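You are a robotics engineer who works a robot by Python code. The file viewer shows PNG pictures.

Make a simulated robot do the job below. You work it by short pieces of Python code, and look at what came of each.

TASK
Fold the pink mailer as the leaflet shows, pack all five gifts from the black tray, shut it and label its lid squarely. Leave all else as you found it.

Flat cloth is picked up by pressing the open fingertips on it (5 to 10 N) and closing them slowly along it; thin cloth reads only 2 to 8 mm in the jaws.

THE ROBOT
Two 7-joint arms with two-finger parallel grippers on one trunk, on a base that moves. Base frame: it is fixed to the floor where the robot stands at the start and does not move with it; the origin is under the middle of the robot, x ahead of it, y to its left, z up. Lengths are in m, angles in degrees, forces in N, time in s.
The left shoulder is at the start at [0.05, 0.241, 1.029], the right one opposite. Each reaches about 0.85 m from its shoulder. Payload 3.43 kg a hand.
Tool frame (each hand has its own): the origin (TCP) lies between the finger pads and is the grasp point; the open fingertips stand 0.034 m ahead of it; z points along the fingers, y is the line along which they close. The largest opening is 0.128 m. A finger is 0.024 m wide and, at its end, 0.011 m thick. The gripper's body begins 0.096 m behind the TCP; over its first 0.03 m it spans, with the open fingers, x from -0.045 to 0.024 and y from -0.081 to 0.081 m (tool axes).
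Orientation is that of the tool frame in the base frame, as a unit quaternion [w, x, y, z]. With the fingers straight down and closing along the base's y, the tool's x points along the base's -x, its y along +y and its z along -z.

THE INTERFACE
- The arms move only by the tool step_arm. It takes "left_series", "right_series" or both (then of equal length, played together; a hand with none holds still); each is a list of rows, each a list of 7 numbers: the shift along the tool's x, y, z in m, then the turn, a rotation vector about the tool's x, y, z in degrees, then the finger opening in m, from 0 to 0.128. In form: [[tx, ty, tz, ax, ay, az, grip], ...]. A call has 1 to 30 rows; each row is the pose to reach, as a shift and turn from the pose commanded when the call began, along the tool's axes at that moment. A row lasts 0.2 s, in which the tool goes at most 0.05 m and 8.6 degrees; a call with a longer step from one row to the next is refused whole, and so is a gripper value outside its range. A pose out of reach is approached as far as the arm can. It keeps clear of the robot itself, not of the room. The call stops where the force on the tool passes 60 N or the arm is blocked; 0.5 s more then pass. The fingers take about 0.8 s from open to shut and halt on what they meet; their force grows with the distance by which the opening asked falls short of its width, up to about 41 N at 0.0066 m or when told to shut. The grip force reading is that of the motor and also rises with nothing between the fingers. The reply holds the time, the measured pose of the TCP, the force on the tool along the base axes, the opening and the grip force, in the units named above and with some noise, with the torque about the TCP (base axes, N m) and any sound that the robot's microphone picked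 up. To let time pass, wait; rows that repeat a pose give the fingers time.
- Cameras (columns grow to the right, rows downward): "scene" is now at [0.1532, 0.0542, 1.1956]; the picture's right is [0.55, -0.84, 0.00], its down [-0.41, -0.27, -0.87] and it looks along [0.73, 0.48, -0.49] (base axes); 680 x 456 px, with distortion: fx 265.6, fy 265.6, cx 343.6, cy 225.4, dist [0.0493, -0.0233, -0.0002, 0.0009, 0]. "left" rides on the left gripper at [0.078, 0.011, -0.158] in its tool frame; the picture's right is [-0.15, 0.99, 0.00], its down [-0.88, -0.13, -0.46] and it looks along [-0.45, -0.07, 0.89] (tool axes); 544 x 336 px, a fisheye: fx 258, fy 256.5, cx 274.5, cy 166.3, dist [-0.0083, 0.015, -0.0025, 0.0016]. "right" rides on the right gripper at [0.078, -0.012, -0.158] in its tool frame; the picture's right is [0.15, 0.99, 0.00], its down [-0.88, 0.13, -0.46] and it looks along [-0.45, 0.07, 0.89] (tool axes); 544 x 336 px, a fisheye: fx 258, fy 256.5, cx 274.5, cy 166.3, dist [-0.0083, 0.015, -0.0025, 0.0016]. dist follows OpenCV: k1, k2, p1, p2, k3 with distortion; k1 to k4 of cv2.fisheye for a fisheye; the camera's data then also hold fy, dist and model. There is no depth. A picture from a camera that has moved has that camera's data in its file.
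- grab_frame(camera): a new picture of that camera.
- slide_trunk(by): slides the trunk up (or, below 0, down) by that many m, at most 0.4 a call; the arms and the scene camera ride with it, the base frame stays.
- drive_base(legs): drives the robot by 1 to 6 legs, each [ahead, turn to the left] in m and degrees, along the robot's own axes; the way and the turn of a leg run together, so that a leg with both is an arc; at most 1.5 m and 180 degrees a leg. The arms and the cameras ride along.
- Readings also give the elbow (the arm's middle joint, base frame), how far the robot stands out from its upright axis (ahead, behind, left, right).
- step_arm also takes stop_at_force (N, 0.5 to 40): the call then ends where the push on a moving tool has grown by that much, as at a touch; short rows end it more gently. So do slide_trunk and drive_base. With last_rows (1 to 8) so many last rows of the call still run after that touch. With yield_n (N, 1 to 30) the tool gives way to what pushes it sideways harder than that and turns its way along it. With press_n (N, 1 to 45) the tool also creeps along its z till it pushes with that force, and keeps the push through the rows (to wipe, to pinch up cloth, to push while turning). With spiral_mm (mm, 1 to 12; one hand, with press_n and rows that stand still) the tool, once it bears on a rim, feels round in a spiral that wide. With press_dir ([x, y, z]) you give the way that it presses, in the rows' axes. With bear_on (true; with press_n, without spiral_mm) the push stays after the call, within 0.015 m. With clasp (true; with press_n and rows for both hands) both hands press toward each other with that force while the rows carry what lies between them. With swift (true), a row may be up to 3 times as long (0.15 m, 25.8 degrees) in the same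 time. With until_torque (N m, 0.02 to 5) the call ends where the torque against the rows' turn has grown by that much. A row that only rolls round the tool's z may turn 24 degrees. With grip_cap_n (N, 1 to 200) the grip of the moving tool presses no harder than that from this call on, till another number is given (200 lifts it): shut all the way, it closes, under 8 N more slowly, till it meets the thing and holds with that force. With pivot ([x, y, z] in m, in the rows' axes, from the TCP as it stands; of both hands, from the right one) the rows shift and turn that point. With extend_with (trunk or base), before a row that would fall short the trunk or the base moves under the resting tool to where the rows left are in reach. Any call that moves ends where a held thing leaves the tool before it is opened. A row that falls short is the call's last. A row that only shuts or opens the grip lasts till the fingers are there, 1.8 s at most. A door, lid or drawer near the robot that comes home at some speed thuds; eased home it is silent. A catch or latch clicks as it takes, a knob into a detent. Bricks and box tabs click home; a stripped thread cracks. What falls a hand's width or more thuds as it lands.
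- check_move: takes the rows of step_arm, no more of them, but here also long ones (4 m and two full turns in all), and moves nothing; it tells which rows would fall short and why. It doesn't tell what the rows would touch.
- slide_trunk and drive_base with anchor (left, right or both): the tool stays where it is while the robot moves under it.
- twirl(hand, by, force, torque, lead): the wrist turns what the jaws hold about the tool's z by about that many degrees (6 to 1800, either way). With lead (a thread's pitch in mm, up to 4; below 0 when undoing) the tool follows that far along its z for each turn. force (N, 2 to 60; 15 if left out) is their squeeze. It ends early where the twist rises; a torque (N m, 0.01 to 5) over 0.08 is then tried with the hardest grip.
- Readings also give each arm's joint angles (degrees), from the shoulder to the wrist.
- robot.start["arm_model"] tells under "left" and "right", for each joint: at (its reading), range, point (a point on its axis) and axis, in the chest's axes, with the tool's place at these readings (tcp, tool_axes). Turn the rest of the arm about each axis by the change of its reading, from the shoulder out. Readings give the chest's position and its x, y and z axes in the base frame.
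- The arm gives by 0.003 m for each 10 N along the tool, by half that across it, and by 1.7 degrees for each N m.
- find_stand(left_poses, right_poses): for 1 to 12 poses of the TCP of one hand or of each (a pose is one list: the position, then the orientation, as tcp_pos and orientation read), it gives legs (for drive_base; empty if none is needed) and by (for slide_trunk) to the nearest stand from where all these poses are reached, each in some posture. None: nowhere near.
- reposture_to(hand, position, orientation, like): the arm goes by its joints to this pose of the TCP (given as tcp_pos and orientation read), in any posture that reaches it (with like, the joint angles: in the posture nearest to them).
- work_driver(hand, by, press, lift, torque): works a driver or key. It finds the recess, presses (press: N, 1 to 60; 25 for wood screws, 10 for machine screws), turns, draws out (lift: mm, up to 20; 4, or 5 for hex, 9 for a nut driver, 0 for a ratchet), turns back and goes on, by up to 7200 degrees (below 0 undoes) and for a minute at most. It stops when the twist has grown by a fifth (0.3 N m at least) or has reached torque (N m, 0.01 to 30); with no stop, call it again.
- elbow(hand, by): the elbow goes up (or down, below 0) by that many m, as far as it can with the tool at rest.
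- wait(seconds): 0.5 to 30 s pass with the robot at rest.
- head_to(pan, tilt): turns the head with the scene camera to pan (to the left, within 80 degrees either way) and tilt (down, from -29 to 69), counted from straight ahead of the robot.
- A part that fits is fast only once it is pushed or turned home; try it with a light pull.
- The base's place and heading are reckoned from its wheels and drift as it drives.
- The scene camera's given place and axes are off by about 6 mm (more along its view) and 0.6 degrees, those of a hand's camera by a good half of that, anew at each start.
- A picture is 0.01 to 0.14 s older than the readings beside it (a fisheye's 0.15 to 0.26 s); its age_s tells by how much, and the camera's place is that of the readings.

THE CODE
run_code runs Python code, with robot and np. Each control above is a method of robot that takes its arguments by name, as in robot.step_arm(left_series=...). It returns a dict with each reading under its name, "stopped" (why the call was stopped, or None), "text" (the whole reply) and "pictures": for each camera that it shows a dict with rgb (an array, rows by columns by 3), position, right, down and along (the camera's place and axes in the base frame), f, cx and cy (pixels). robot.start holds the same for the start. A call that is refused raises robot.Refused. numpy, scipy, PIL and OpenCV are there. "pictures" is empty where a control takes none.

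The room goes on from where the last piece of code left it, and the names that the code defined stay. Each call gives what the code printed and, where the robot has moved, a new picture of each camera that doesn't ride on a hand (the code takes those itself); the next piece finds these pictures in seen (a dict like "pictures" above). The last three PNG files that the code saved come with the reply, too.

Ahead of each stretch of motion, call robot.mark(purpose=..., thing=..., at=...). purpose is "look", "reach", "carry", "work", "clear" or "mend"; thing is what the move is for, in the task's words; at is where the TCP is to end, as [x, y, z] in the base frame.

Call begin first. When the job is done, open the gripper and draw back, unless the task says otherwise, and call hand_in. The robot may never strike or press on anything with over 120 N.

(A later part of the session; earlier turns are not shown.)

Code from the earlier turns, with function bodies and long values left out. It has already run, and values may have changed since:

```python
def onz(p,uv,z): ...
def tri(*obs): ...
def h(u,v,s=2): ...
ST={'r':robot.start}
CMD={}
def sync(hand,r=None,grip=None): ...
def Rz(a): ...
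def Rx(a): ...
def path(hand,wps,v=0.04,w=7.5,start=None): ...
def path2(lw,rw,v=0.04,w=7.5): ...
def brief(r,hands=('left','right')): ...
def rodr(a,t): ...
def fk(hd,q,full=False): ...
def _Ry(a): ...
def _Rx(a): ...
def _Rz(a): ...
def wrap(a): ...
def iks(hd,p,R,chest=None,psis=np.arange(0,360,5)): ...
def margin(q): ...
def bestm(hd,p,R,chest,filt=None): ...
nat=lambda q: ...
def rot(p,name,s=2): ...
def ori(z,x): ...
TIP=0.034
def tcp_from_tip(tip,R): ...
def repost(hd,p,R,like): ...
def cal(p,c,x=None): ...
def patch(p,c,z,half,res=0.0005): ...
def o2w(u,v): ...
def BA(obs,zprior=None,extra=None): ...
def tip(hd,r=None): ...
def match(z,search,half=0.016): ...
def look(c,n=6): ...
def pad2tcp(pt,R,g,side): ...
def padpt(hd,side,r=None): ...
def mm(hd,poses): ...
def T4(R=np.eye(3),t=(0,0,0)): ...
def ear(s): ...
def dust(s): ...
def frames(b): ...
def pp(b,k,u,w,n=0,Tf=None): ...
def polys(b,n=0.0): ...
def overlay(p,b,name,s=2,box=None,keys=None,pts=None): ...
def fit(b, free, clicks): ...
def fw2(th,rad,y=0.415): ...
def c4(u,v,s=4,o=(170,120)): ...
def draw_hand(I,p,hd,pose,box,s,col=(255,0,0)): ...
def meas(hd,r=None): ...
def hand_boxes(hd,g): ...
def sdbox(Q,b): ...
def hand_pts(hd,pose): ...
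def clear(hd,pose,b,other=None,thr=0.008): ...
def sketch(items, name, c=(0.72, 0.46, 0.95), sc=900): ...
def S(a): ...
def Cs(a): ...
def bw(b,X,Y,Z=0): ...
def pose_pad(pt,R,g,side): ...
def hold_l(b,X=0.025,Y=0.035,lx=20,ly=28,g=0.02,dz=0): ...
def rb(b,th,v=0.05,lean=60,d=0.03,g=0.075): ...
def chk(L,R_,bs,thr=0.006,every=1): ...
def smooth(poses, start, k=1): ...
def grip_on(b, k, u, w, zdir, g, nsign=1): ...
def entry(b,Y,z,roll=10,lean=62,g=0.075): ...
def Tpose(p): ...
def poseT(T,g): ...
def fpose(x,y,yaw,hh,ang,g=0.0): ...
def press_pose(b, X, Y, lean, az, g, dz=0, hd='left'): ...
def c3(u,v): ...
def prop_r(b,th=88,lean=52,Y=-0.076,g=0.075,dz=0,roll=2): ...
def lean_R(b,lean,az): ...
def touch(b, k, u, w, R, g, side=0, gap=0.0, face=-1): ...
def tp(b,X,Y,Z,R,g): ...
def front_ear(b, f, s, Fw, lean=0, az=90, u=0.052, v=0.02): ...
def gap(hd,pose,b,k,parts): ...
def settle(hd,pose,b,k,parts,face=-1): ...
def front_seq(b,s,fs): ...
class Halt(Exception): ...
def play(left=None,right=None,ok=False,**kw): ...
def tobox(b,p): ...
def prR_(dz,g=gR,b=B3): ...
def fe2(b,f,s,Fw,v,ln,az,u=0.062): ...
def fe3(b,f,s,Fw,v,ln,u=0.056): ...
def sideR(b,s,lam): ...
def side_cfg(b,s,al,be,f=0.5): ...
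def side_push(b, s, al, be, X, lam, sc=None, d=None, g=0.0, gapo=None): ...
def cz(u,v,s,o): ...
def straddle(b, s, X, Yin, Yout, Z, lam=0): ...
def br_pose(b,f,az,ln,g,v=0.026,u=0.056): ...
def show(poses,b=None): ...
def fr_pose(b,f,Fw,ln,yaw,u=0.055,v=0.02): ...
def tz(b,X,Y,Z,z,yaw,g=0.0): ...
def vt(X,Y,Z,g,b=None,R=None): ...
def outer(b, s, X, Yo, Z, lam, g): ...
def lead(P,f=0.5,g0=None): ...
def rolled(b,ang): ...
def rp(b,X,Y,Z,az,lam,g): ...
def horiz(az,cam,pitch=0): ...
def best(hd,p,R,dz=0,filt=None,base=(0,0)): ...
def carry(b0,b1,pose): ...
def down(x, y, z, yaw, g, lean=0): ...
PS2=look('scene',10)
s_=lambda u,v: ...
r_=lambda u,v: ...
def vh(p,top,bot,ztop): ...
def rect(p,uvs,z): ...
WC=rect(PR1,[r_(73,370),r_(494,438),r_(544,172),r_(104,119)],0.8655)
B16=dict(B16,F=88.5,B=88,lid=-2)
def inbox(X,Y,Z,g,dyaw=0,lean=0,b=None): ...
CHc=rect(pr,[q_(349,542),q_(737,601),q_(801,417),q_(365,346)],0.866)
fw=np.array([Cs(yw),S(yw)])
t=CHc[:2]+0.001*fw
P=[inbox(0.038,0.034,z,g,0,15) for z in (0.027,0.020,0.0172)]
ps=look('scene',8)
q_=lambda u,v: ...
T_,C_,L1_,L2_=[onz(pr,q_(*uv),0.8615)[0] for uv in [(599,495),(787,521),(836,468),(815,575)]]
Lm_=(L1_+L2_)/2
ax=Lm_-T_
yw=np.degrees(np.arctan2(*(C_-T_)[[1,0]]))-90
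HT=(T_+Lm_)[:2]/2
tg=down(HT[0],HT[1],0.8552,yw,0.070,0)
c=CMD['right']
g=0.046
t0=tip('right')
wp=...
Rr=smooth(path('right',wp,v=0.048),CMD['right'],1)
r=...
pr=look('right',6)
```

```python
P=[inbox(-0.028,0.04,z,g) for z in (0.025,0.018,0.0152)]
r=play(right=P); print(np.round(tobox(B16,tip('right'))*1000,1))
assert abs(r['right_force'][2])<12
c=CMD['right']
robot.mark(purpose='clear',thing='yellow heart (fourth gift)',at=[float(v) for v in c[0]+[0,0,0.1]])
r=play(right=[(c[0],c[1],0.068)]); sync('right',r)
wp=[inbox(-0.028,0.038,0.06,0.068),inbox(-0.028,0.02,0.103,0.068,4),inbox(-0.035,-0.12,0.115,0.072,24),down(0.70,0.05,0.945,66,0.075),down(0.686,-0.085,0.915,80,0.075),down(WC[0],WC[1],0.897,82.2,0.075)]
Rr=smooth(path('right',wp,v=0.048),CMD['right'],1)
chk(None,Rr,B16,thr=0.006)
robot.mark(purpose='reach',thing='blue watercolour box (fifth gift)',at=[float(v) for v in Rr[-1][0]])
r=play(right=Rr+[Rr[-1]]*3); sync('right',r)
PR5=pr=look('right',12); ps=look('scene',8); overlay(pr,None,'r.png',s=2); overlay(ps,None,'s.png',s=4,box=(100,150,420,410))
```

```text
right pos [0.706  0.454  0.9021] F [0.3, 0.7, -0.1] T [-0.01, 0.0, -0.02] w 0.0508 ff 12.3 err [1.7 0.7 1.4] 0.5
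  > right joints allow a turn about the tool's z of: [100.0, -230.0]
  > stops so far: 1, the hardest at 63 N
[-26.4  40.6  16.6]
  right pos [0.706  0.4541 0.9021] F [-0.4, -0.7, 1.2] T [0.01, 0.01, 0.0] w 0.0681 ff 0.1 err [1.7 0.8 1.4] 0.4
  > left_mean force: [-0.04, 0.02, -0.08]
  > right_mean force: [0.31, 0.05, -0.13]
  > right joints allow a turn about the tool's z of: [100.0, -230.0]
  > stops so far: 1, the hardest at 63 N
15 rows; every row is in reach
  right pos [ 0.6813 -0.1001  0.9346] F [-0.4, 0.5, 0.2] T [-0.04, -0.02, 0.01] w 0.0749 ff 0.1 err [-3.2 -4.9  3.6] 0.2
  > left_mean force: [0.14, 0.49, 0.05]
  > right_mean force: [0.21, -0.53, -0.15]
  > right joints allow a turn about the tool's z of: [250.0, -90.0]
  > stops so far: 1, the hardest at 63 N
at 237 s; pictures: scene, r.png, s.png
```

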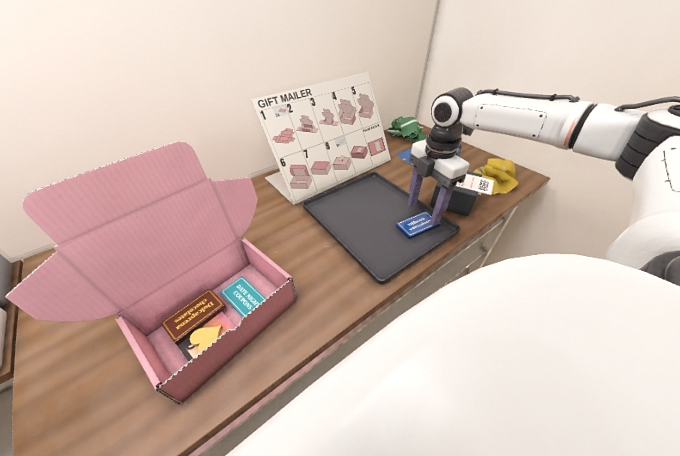

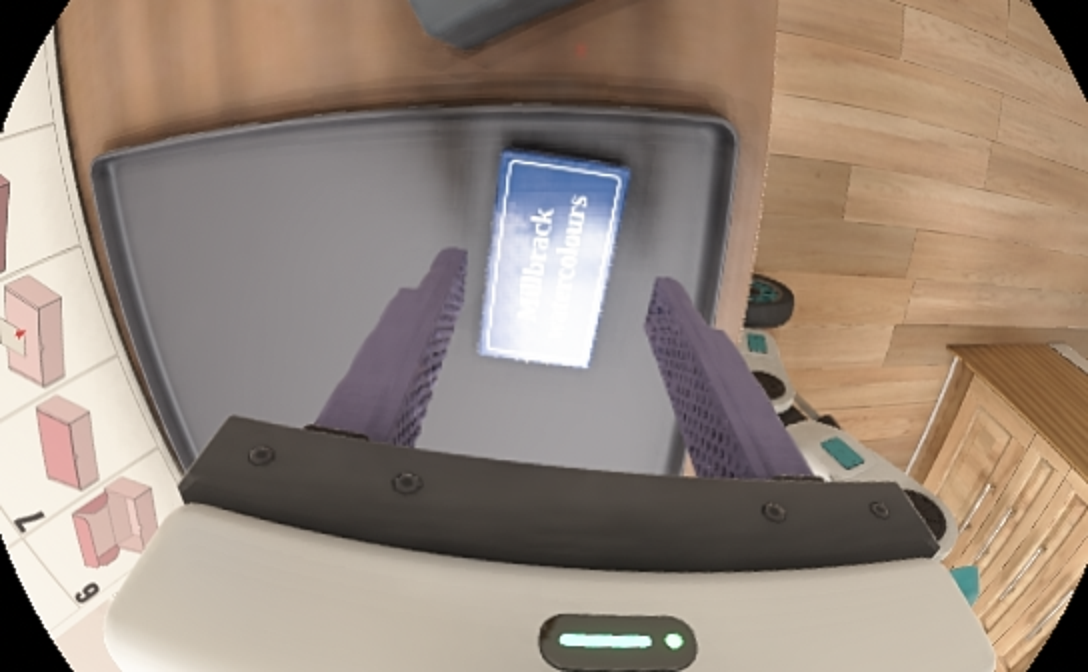

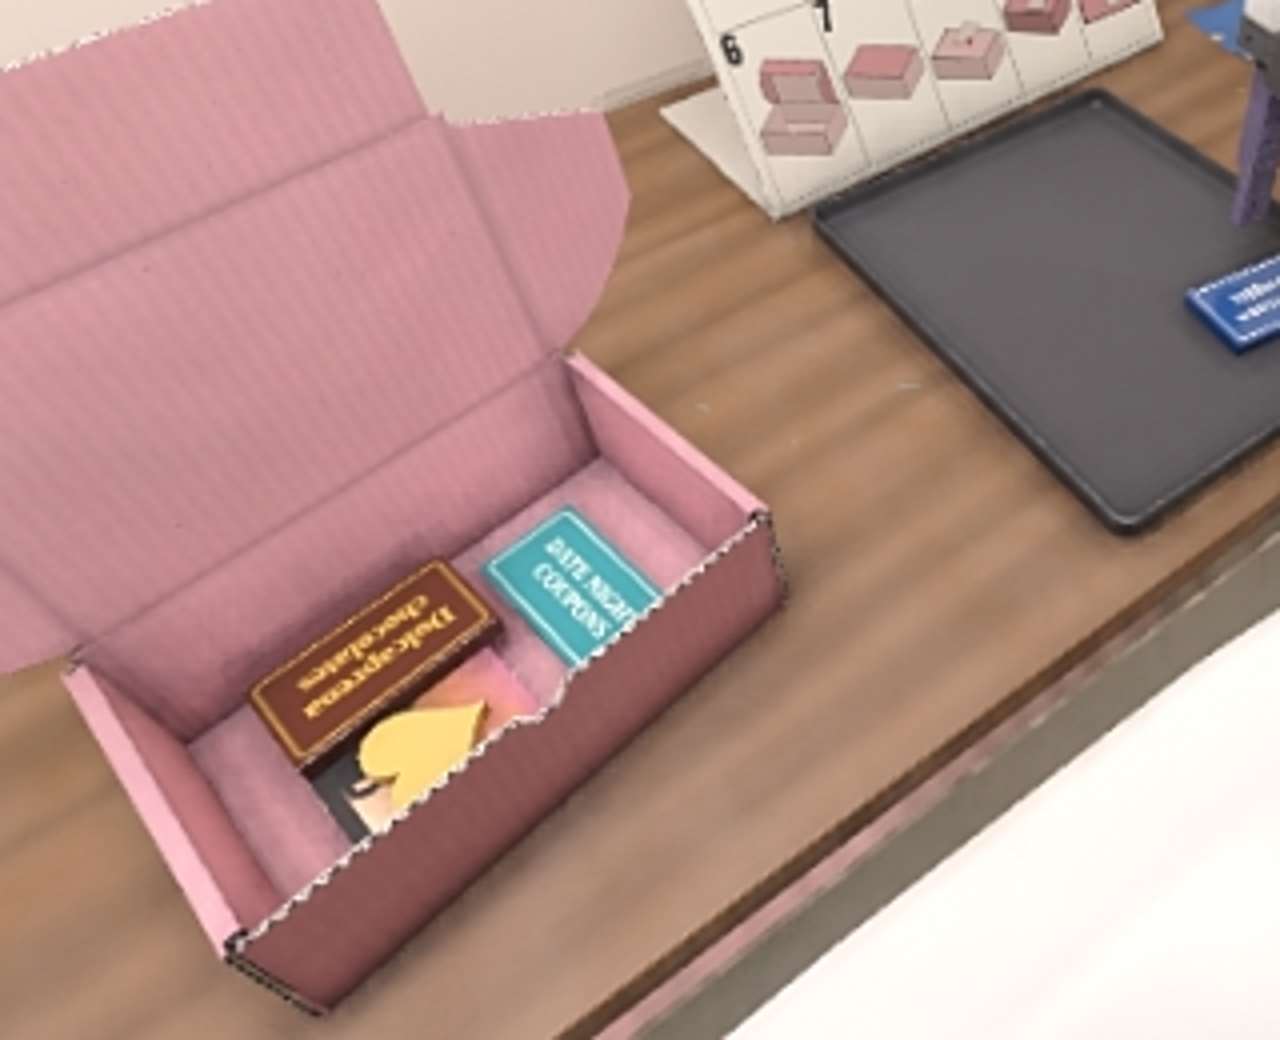

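```python
WCc=rect(pr,[h(479,355),h(589,368),h(629,169),h(501,152)],0.865)
yw=82.2; t=WCc[:2]
tg=down(*t,0.856,yw,0.072)
Rr=path('right',[down(*t,0.876,yw,0.072),down(*t,0.862,yw,0.072),tg],v=0.04)
r=play(right=Rr+[tg]); print(np.round(tip('right'),4)); assert abs(r['right_force'][2])<8
sync('right',r,grip=0.072); c=CMD['right']; g=0.052
r=play(right=[(c[0],c[1],g)],grip_cap_n=15)
t0=tip('right')
wp=[down(t0[0],t0[1],0.885,yw,g),down(0.69,-0.055,0.93,74,g),down(0.725,0.16,0.968,36,g),inbox(-0.010,-0.135,0.116,g,4),inbox(-0.006,-0.064,0.104,g),inbox(-0.005,-0.057,0.07,g),inbox(-0.005,-0.057,0.036,g)]
Rr=smooth(path('right',wp,v=0.048),CMD['right'],1)
chk(None,Rr,B16,thr=0.006)
if r['right_finger_force']>3 and r['right_width']>0.05:
    robot.mark(purpose='carry',thing='blue watercolour box (fifth gift)',at=[float(v) for v in inbox(-0.005,-0.057,0.012,g)[0]])
    r=play(right=Rr+[Rr[-1]]*2); sync('right',r)
print(np.round(tobox(B16,tip('right'))*1000,1))
pr=look('right',6); overlay(pr,B16,'r.png',s=2)
```

```text
[ 0.6859 -0.0968  0.865 ] len 0.1028 wid 0.0566 az 82.2 172.7
  right pos [ 0.6884 -0.0944  0.889 ] F [-0.6, -0.6, -0.2] T [0.0, -0.02, 0.04] w 0.072 ff 0.1 err [ 2.5  2.4 -1. ] 0.2
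  > right joints allow a turn about the tool's z of: [250.0, -90.0]
  > stops so far: 1, the hardest at 63 N
[ 0.6884 -0.0945  0.855 ]
  right pos [ 0.6883 -0.0944  0.8889] F [0.8, -0.3, -0.3] T [-0.03, 0.01, 0.06] w 0.0574 ff 12.6 err [-0.1  0.  -0.1] 0.0
  > left_mean force: [-0.1, 0.07, -0.09]
  > right_mean force: [-0.12, 0.15, -0.01]
  > right joints allow a turn about the tool's z of: [250.0, -90.0]
  > stops so far: 1, the hardest at 63 N
16 rows; every row is in reach
  right pos [0.7497 0.3635 0.921 ] F [0.3, -1.0, -0.8] T [0.02, 0.0, 0.03] w 0.0574 ff 12.4 err [ 2.7  0.3 -0.5] 0.1
  > left_mean force: [-0.11, -0.34, -0.35]
  > right_mean force: [0.36, 0.2, -1.64]
  > right joints allow a turn about the tool's z of: [120.0, -220.0]
  > stops so far: 1, the hardest at 63 N
[ -2.3 -57.3  35.5]
at 243 s; pictures: scene, r.png
```

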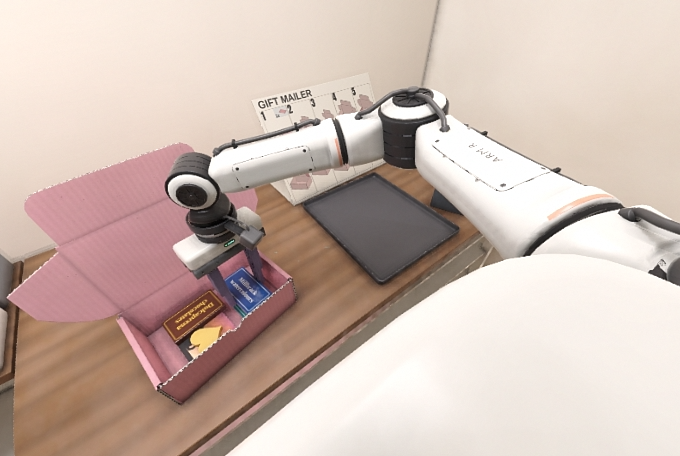

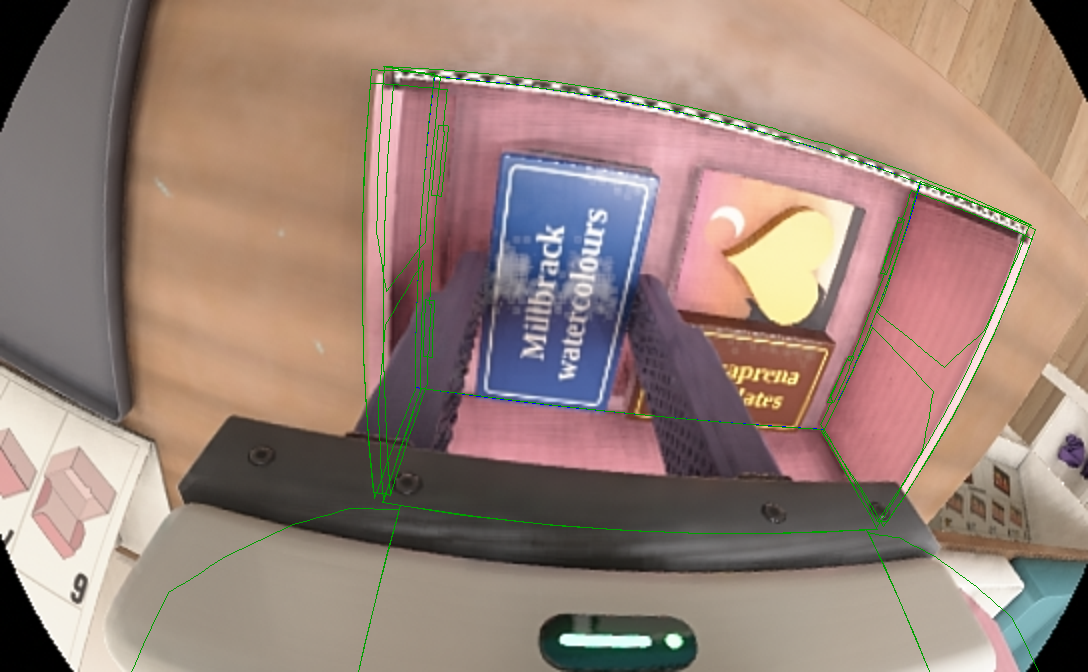

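```python
P=[inbox(-0.005,-0.057,z,g) for z in (0.021,0.0135,0.0105)]
r=play(right=P); print(np.round(tobox(B16,tip('right'))*1000,1))
assert abs(r['right_force'][2])<12
c=CMD['right']
robot.mark(purpose='clear',thing='blue watercolour box (fifth gift)',at=[float(v) for v in c[0]+[0,0,0.1]])
r=play(right=[(c[0],c[1],0.067)]); sync('right',r); sync('left',r)
def flap_pinch(b,f,u=0.04,w=0.14,g=0.0):
    bb=dict(b,DR=f); T=frames(bb)['DR']
    return (pp(bb,'DR',u,w),ori(-T[:3,1],T[:3,0]),g),bb
B17=dict(B16,B=88,lid=-2,DR=1,DL=0)
hov,_=flap_pinch(B17,1,w=0.19,g=0.032)
wp=[inbox(-0.005,-0.057,0.06,0.067),inbox(-0.006,-0.062,0.105,0.067,6),inbox(0.0,-0.11,0.19,0.045,45),inbox(0.04,-0.148,0.25,0.032,78),(hov[0]+[0,0,0.006],hov[1],0.032),hov]
Rr=smooth(path('right',wp,v=0.045),CMD['right'],1)
RLf=sideR(B17,1,25)
Lr=smooth(path('left',[tp(B17,0.085,0.228,0.178,RLf,0),tp(B17,0.122,0.205,0.182,RLf,0),tp(B17,0.122,0.168,0.183,RLf,0)],v=0.02),CMD['left'],1)
Lr=[tuple(CMD['left'])]*(len(Rr)-len(Lr))+Lr
chk(Lr,Rr,B17,thr=0.01); print(mm('right',Rr[-4:]),mm('left',Lr[-1:]))
```

```text
right pos [0.7468 0.3645 0.8971] F [1.0, -0.4, -1.1] T [-0.02, -0.02, 0.01] w 0.0574 ff 12.3 err [-0.2  1.3  1.1] 0.1
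  > right joints allow a turn about the tool's z of: [110.0, -220.0]
  > stops so far: 1, the hardest at 63 N
[ -4.9 -55.7  11.6]
  right pos [0.7467 0.3646 0.8971] F [-0.8, -0.5, -0.2] T [-0.01, 0.03, 0.04] w 0.0664 ff 0.0 err [-0.3  1.4  1.1] 0.1
  > left_mean force: [0.04, -0.17, -0.04]
  > right_mean force: [-0.1, 0.09, -0.11]
  > right joints allow a turn about the tool's z of: [110.0, -220.0]
  > stops so far: 1, the hardest at 63 N
0 L {} R {'f-2/Rs': 8.7, 'f-2/Ri': 8.7}
2 L {} R {'f-1/Rs': 10.0, 'f-1/Ri': 10.0}
18 rows; every row is in reach
[23, 23, 18, 16] [40]
at 245 s; pictures: scene
```

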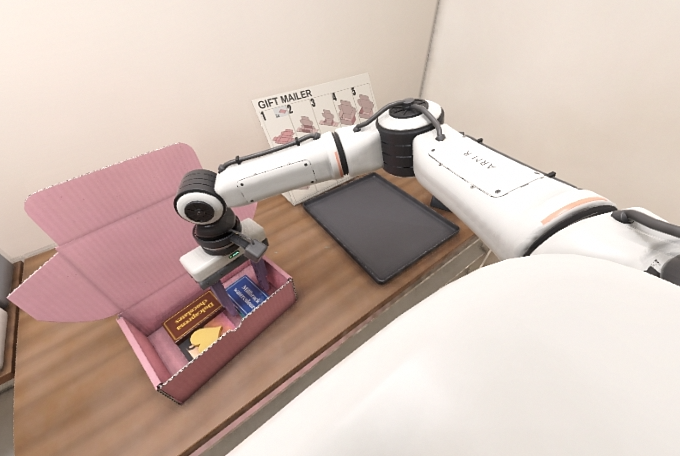

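```python
def left_flap(b,f,lam=25,u=0.05,w=0.10):
    bb=dict(b,DL=f); R=sideR(b,1,lam)
    p=touch(bb,'DL',u,-w,R,0.0,side=0)
    return settle('left',p,bb,'DL',['f-1','f+1','f-2','f+2'])
def lid_seq(b):
    cf=[dict(b,DR=f,DL=min(f*1.05,99)) for f in np.linspace(b['DR'],94,13)[1:]]
    cf+=[dict(b,DR=94,DL=99,lid=l) for l in np.linspace(b['lid'],144-b['B'],10)[1:]]
    Rr=[flap_pinch(c,c['DR'])[0] for c in cf]
    Lr=[left_flap(c,c['DL'],u=float(np.interp(c['lid'],[20,56],[0.05,0.04]))) for c in cf]
    return Lr,Rr,cf
L_,R_,cf=lid_seq(B17)
print(mm('right',R_)); print(mm('left',L_))
for l,r_x,c in zip(L_,R_,cf):
    a={k:v for k,v in clear('left',l,c,r_x,0.008).items() if not k.endswith('/DL')}; b_={k:v for k,v in clear('right',r_x,c,None,0.008).items() if not k.endswith('/DR')}
    print(round(c['DR']),round(c['lid']),np.round(tobox(c,l[0]+TIP*l[1][:,2])*1000),a,b_)
```

```text
[23, 23, 23, 23, 23, 24, 24, 24, 24, 25, 25, 26, 33, 34, 40, 32, 23, 15, 9, 4, 2]
[40, 40, 40, 40, 40, 41, 41, 42, 43, 44, 45, 45, 42, 39, 36, 34, 33, 31, 30, 30, 29]
9 -2 [ 96. 164. 182.] {} {}
16 -2 [ 89. 164. 183.] {} {}
24 -2 [ 82. 164. 183.] {} {}
32 -2 [ 75. 163. 184.] {} {}
40 -2 [ 68. 160. 184.] {} {}
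48 -2 [ 61. 157. 185.] {} {}
55 -2 [ 55. 152. 185.] {} {}
63 -2 [ 50. 146. 185.] {} {}
71 -2 [ 45. 138. 186.] {} {}
78 -2 [ 41. 131. 186.] {} {}
86 -2 [ 39. 123. 186.] {} {}
94 -2 [ 38. 117. 186.] {} {}
94 4 [ 27. 117. 181.] {} {}
94 11 [ 16. 116. 174.] {} {}
94 17 [  6. 117. 166.] {} {}
94 24 [ -2. 117. 157.] {} {}
94 30 [ -8. 117. 148.] {} {}
94 37 [-13. 118. 139.] {} {}
94 43 [-17. 118. 129.] {} {}
94 50 [-21. 118. 119.] {'f-2/lid': 7.2} {}
94 56 [-23. 118. 108.] {'f-2/lid': 5.8} {}
at 245 s; pictures: none, as the robot has not moved
```

```python
ch0=np.array(ST['r']['chest position']); print(ST['r']['right_joint angles'])
F6=lambda q:q[1]<90 and q[5]<0
for i in (0,11,14,17,20): print(i,best('right',R_[i][0],R_[i][1],0,F6))
def flap_pinch(b,f,u=0.04,w=0.14,g=0.0,tilt=0):
    bb=dict(b,DR=f); T=frames(bb)['DR']
    z=-T[:3,1]*Cs(tilt)+T[:3,0]*S(tilt)
    return (pp(bb,'DR',u,w),ori(z,T[:3,0]),g),bb
for tilt,u in ((0,.04),(8,.04),(12,.042),(15,.045)):
  for el in (36,40):
    c=dict(B17,DR=94,lid=180-88-el); p,_=flap_pinch(c,94,u=u,tilt=tilt); p0,b0=flap_pinch(B17,1,u=u,tilt=tilt); pm,bm=flap_pinch(B17,50,u=u,tilt=tilt)
    print(tilt,u,el,best('right',p[0],p[1],0,F6),best('right',p0[0],p0[1],0,F6)[0],[{k:v for k,v in clear('right',(a[0],a[1],0.02),bb,None,0.008).items() if not k.endswith('/DR')} for a,bb in ((p,c),(p0,b0),(pm,bm))])
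```

```text
[87.7, 21.7, -101.5, 86.6, 88.5, -77.5, 53.9]
0 (23, array([ 112.,   10., -123.,   47.,  127.,  -90.,  -64.]))
11 (26, array([ 116.,   13., -121.,   62.,  126.,  -86.,   32.]))
14 (40, array([ 113.,   35., -106.,  102.,   95.,  -75.,   58.]))
17 (15, array([ 63.,  42., -58., 129.,  49., -96.,  64.]))
20 (2, array([ -2.,  -5., -14., 142.,  -5., -87.,   1.]))
0 0.04 36 (2, array([ -2.,  -5., -14., 142.,  -5., -87.,   1.])) 24 [{}, {}, {}]
0 0.04 40 (3, array([  4.,  -6., -14., 141.,  -5., -96.,   1.])) 24 [{}, {}, {}]
8 0.04 36 (4, array([   6.,   -6.,  -13.,  139.,   -5., -100.,    1.])) 21 [{'body/T': -0.1, 'block/T': 5.5}, {'block/T': 2.8}, {'block/T': 2.7}]
8 0.04 40 (6, array([  18.,   10.,  -21.,  137.,    8., -108.,   21.])) 21 [{'body/T': -0.1, 'block/T': 5.5}, {'block/T': 2.8}, {'block/T': 2.7}]
12 0.042 36 (6, array([  10.,   -7.,  -13.,  138.,   -4., -106.,    1.])) 19 [{'f+3/T': 6.9, 'body/T': -2.5, 'block/T': 3.9}, {'body/T': 7.6, 'block/T': -1.5}, {'body/T': 4.7, 'block/T': -0.9}]
12 0.042 40 (8, array([  35.,   33.,  -39.,  135.,   30., -103.,   50.])) 19 [{'f+3/T': 6.9, 'body/T': -2.5, 'block/T': 3.9}, {'body/T': 7.6, 'block/T': -1.5}, {'body/T': 4.7, 'block/T': -0.9}]
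15 0.045 36 (7, array([  21.,   19.,  -26.,  136.,   16., -107.,   31.])) 19 [{'f+3/T': 5.1, 'body/T': -4.2, 'block/T': 3.9}, {'body/T': 5.2, 'block/T': -4.3}, {'body/T': 2.3, 'block/T': -3.4}]
15 0.045 40 (10, array([ 45.,  39., -48., 134.,  39., -99.,  58.])) 19 [{'f+3/T': 5.1, 'body/T': -4.2, 'block/T': 3.9}, {'body/T': 5.2, 'block/T': -4.3}, {'body/T': 2.3, 'block/T': -3.4}]
at 245 s; pictures: none, as the robot has not moved
```

```python
def pinchL(b,f,u=0.04,w=0.14,g=0.0):
    bb=dict(b,DL=f); T=frames(bb)['DL']
    return (pp(bb,'DL',u,-w),ori(T[:3,1],T[:3,0]),g),bb
def Rlean(b,lam,fw):
    z=np.array([S(fw),S(lam)*Cs(fw),-Cs(lam)*Cs(fw)]); return Rz(b['yaw'])@ori(z,[-1,0,0])
def pushR(b,f,lam=28,fw=0,u=0.05,w=0.10):
    bb=dict(b,DR=f); R=Rlean(b,lam,fw)
    p=touch(bb,'DR',u,w,R,0.0,side=0)
    return settle('right',p,bb,'DR',['f-1','f+1','f-2','f+2'])
def lid_seq(b):
    cf=[dict(b,DL=f,DR=min(f*1.05,99)) for f in np.linspace(b['DL'],94,13)[1:]]
    cf+=[dict(b,DL=94,DR=99,lid=l) for l in np.linspace(b['lid'],144-b['B'],10)[1:]]
    Lr=[pinchL(c,c['DL'])[0] for c in cf]
    Rr=[pushR(c,c['DR'],lam=float(np.interp(c['DR'],[0,99],[30,25])),fw=float(np.interp(c['DR'],[0,70],[16,0])),u=float(np.interp(c['lid'],[20,56],[0.05,0.04])),w=float(np.interp(c['lid'],[20,56],[0.10,0.095]))) for c in cf]
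    return Lr,Rr,cf
L_,R_,cf=lid_seq(B17)
print(mm('left',L_)); print(mm('right',R_)); print(ST['r']['left_joint angles'])
for i in (0,11,14,17,20): print(i,best('left',L_[i][0],L_[i][1],0,F6))
for l,r_x,c in zip(L_,R_,cf):
    a={k:v for k,v in clear('left',l,c,r_x,0.008).items() if not k.endswith('/DL')}; b_={k:v for k,v in clear('right',r_x,c,None,0.008).items() if not k.endswith('/DR')}
    print(round(c['DR']),round(c['lid']),np.round(tobox(c,r_x[0]+TIP*r_x[1][:,2])*1000),a,b_)
p=pushR(B17,0,30,16); print('start',np.round(tobox(B17,p[0]+TIP*p[1][:,2])*1000),best('right',p[0]+Rz(12)@[0.012,0,0],p[1],0,F6))
```

```text
[28, 28, 28, 28, 28, 29, 28, 28, 28, 28, 28, 28, 32, 36, 37, 30, 23, 17, 13, 11, 11]
[43, 42, 40, 37, 35, 34, 34, 34, 33, 34, 34, 34, 36, 37, 39, 40, 41, 42, 41, 41, 41]
[93.9, 62.0, -85.0, 102.8, 108.8, -78.2, 52.2]
0 (28, array([ 115.,   22., -114.,   71.,  120.,  -87.,  -28.]))
11 (28, array([ 114.,   18., -110.,   75.,  119.,  -87.,   67.]))
14 (37, array([ 117.,   25., -108.,  106.,   97.,  -78.,   94.]))
17 (17, array([101.,  23., -98., 126.,  64., -95., 118.]))
20 (11, array([ -3., -11., -47., 133., -52., -95.,  34.]))
8 -2 [ 103. -165.  182.] {} {}
16 -2 [  93. -165.  182.] {} {}
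25 -2 [  84. -165.  183.] {} {}
33 -2 [  76. -163.  184.] {} {}
41 -2 [  69. -160.  184.] {} {}
49 -2 [  62. -157.  185.] {} {}
58 -2 [  55. -152.  185.] {} {}
66 -2 [  50. -146.  185.] {} {}
74 -2 [  45. -138.  186.] {} {}
82 -2 [  41. -131.  186.] {} {}
90 -2 [  39. -123.  186.] {} {}
99 -2 [  38. -117.  186.] {} {}
99 4 [  27. -117.  181.] {} {}
99 11 [  16. -117.  174.] {} {}
99 17 [   6. -117.  166.] {} {}
99 24 [  -1. -117.  157.] {} {}
99 30 [  -7. -117.  147.] {} {}
99 37 [ -12. -117.  137.] {} {}
99 43 [ -15. -118.  126.] {} {}
99 50 [ -18. -118.  116.] {} {'f+2/lid': 7.7}
99 56 [ -19. -118.  105.] {} {'f+2/lid': 6.0}
start [ 114. -162.  181.] (43, array([ 97.,  36., -95.,  62., 121., -70.,  14.]))
at 245 s; pictures: none, as the robot has not moved
```

```python
hov,_=pinchL(B17,0,w=0.19,g=0.032)
def lw(X,Y,Z,az,lam,g): 
    return tp(B17,X,Y,Z,Rz(B17['yaw'])@ori([0,-S(lam),-Cs(lam)],[Cs(az),S(az),0]),g)
Lr=smooth(path('left',[lw(0.055,0.215,0.225,140,14,0.01),lw(0.08,0.18,0.252,105,4,0.032),(hov[0]+[0,0,0.006],hov[1],0.032),hov],v=0.04),CMD['left'],1)
RRf=Rlean(B17,30,16)
wp=[inbox(-0.005,-0.057,0.06,0.067),inbox(-0.005,-0.064,0.106,0.067),tp(B17,0.012,-0.16,0.135,Rlean(B17,13,7),0.02),tp(B17,0.06,-0.222,0.165,Rlean(B17,26,14),0),tp(B17,0.118,-0.222,0.178,RRf,0),tp(B17,0.128,-0.19,0.18,RRf,0),tp(B17,0.126,-0.164,0.181,RRf,0)]
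Rr=smooth(path('right',wp,v=0.04),CMD['right'],1)
chk(Lr,Rr,B17,thr=0.009); print(mm('right',Rr[-5:]),mm('left',Lr[-4:]))
```

```text
0 L {} R {'f-2/Rs': 8.7, 'f-2/Ri': 8.7}
15 rows; every row is in reach
[44, 40, 39, 40, 43] [27, 24, 23, 23]
at 245 s; pictures: scene
```

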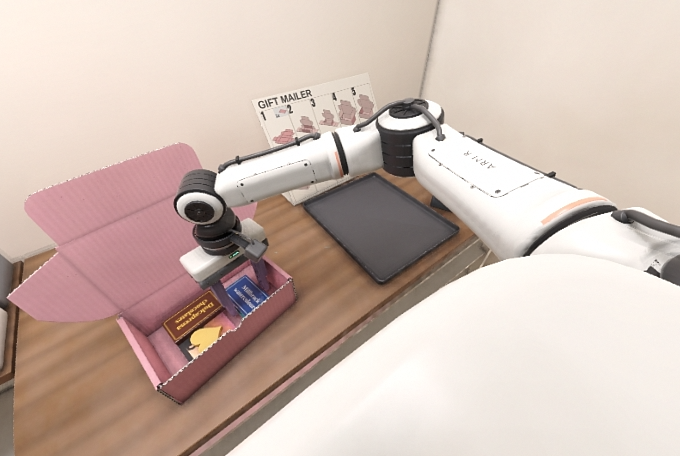

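```python
robot.mark(purpose='reach',thing='dust flaps of the lid',at=[float(v) for v in Lr[-1][0]])
r=play(left=Lr+[Lr[-1]]*(len(Rr)-len(Lr)+2),right=Rr+[Rr[-1]]*2); sync('left',r); sync('right',r)
pl=look('left',8); pr=look('right',8); ps=look('scene',8)
overlay(pl,B17,'l.png',s=2); overlay(pr,B17,'r.png',s=2); overlay(ps,B17,'s.png',s=3,box=(0,60,400,420))
```

```text
left pos [0.8045 0.5856 1.123 ] F [0.4, 1.1, 1.2] T [0.0, -0.03, -0.01] w 0.032 ff 0.0 err [ 2.7 -2.9 -1. ] 0.1
  right pos [0.8915 0.2667 1.0601] F [0.2, -0.6, 0.4] T [-0.03, 0.02, 0.03] w 0.0186 ff 0.0 err [-0.1 -1.1 -0.7] 0.4
  > left joints allow a turn about the tool's z of: [130.0, -210.0]
  > right joints allow a turn about the tool's z of: [160.0, -190.0]
  > stops so far: 1, the hardest at 63 N
at 250 s; pictures: scene, l.png, r.png, s.png
```

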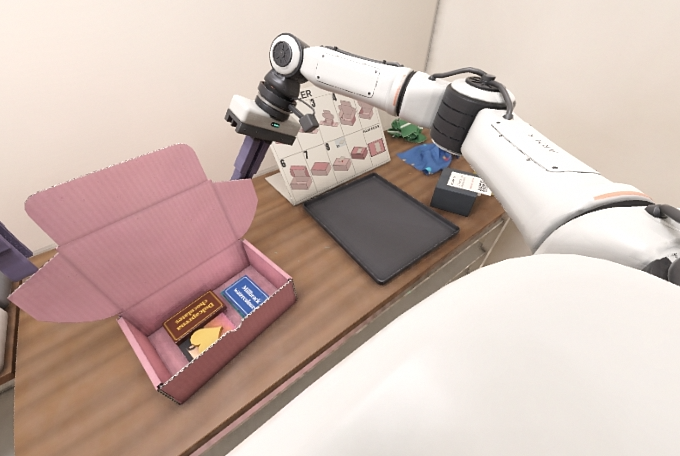

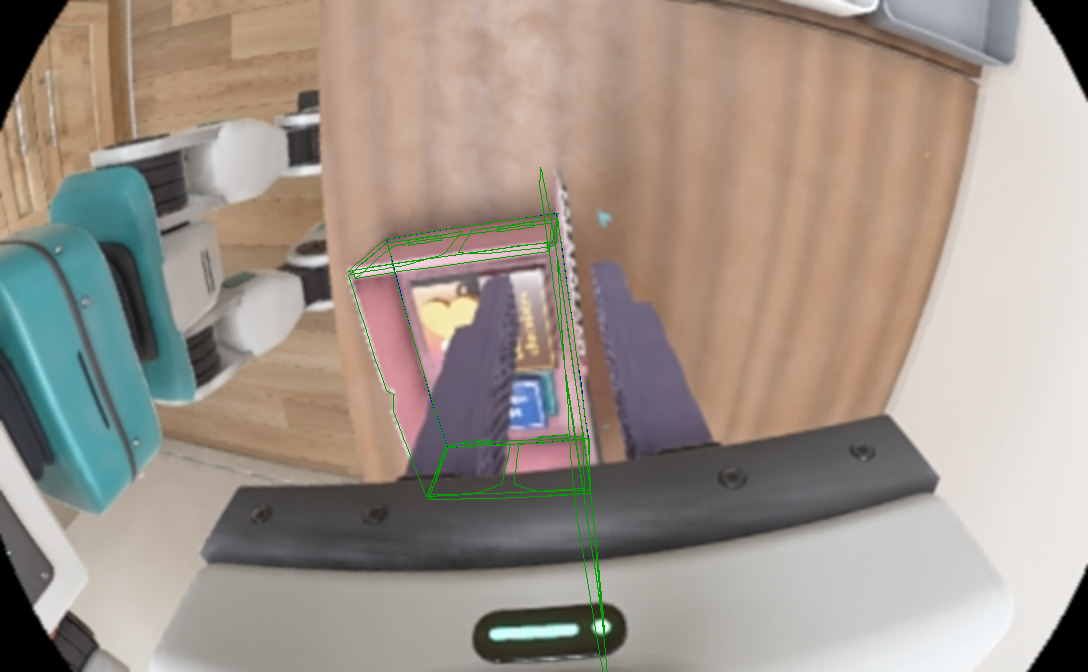

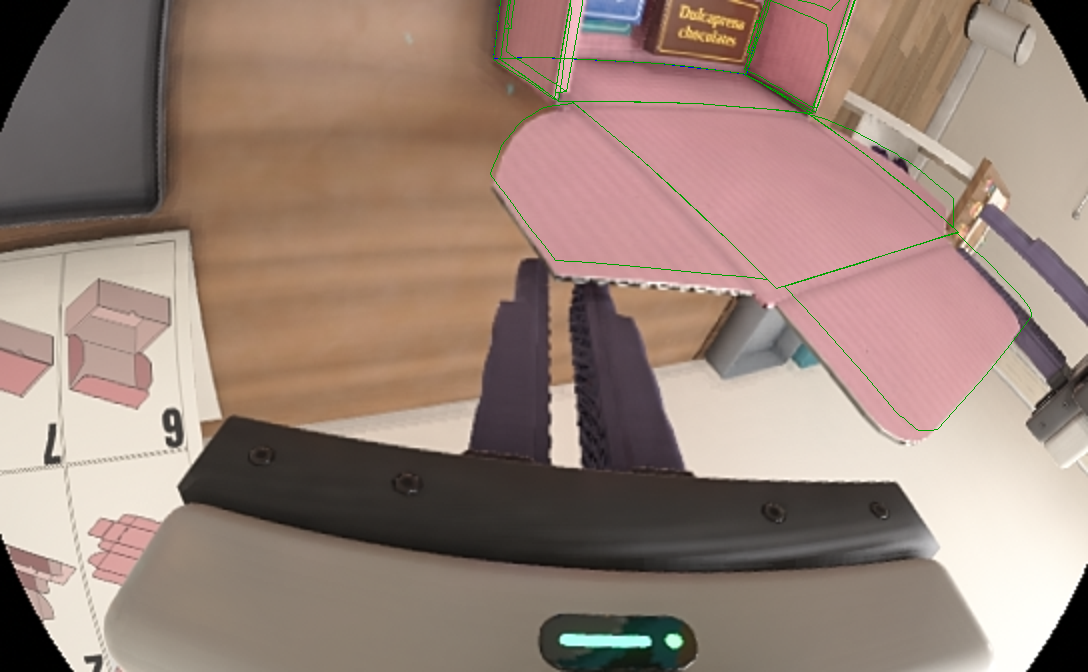

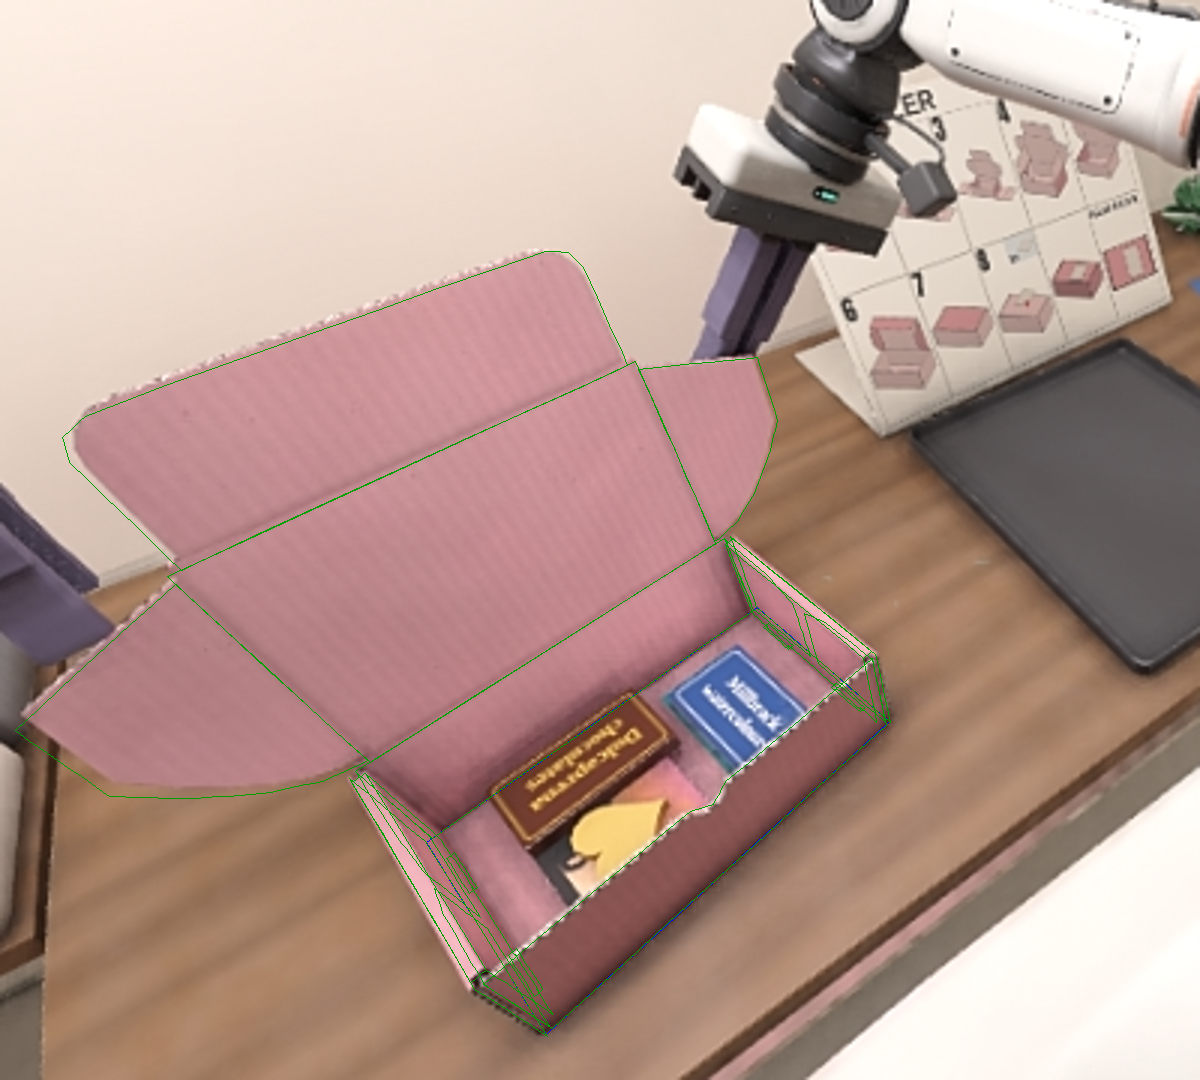

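```python
overlay(pl,None,'l.png',s=7,box=(165,75,325,255)); overlay(pr,None,'r.png',s=4,box=(230,0,530,235))
```

```text
at 250 s; pictures: l.png, r.png
```

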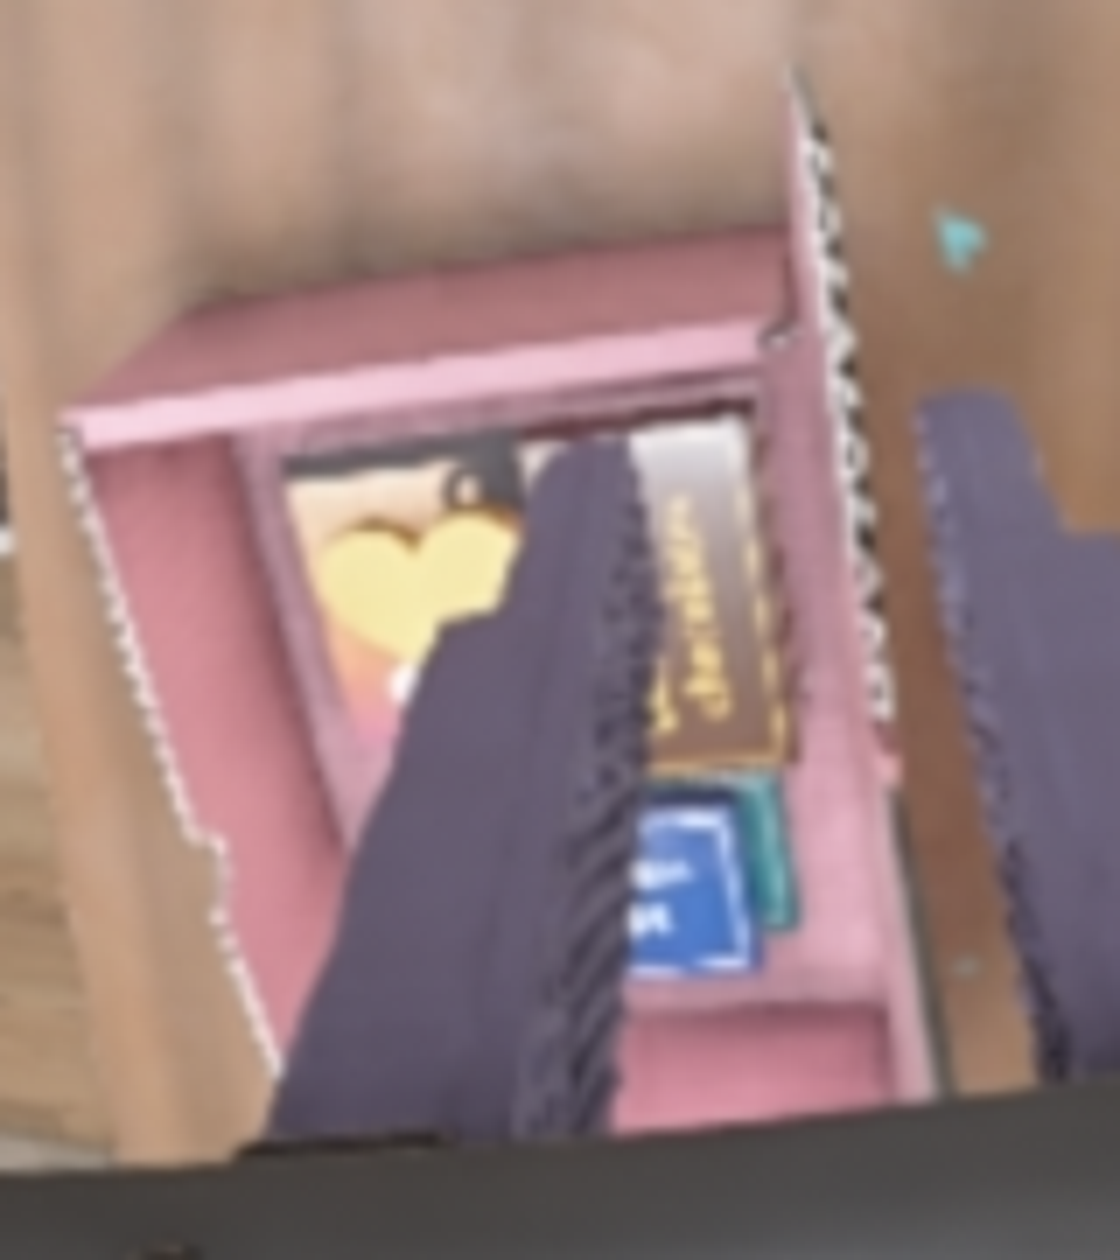

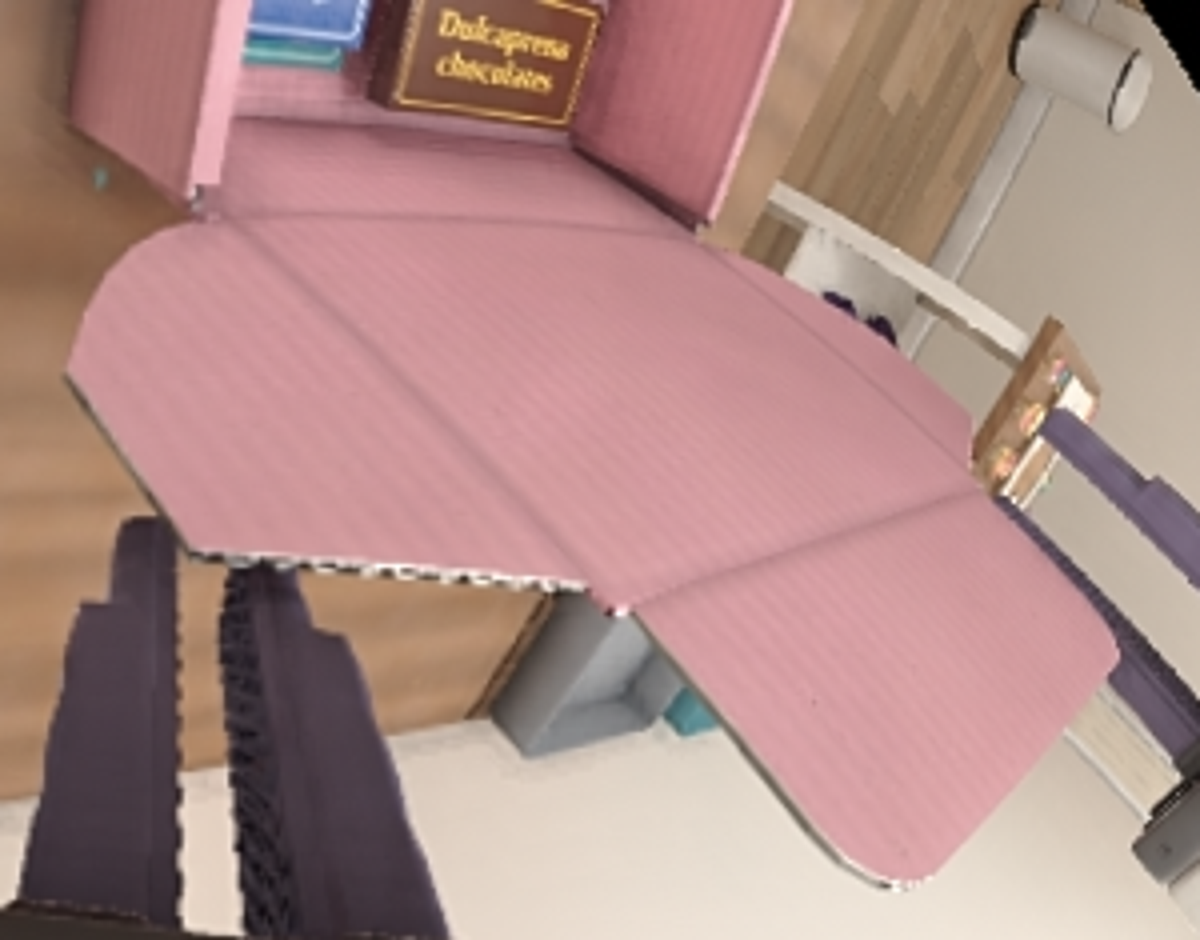

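```python
l_=lambda u,v:cz(u,v,7,(165,75)); q_=lambda u,v:cz(u,v,4,(230,0)); s3=lambda u,v:cz(u,v,3,(0,60))
cl=[(pl,('DL',0.075,-0.068),l_(793,68)),(pl,('DL',0.075,-0.121),l_(818,140)),(pl,('DL',0,-0.149),l_(882,722)),(pl,('lid',0.154,0.112),l_(888,765)),(pl,('L',0.083,0.0805),l_(60,418)),(pl,('L',0,0.0805,-0.0015),l_(185,307)),(pl,('L',0.083,-0.0805),l_(785,325)),
    (pr,('DR',0.075,0.068),q_(65,374)),(pr,('DR',0.075,0.121),q_(190,555)),(pr,('DR',0,0.149),q_(588,588)),(pr,('lid',0.154,-0.112),q_(612,610)),(pr,('R',0,0.0805,-0.0015),q_(68,126)),(pr,('lid',0,0.112),q_(697,240)),(pr,('lid',0,-0.112),q_(228,220)),
    (ps,('DL',0.075,-0.121),s3(20,712)),(ps,('DL',0.075,-0.068),s3(112,787)),(ps,('DR',0.075,0.121),s3(758,355)),(ps,('F',0.083,-0.1195),s3(482,982)),(ps,('F',0.083,0.1195),s3(872,660))]
B18=fit(B17,['x','y','yaw','B','lid','DL','DR'],cl)
overlay(pl,B18,'l.png',s=7,box=(165,75,325,255),keys=['lid','DL','L','Ls','B','T']); overlay(pr,B18,'r.png',s=4,box=(230,0,530,235),keys=['lid','DR','R','Rs','B','T'])
```

```text
{'x': np.float64(0.7405), 'y': np.float64(0.4199), 'yaw': np.float64(11.9413), 'B': np.float64(85.229), 'lid': np.float64(-0.6203), 'DL': np.float64(-1.9044), 'DR': np.float64(1.6026)} res [1.5 3.6 1.3 2.1 1.7 1.4 0.1 2.1 2.1 2.2 0.2 1.8 1.7 2.1 2.7 1.8 2.  0.5 0.5]
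at 250 s; pictures: l.png, r.png
```

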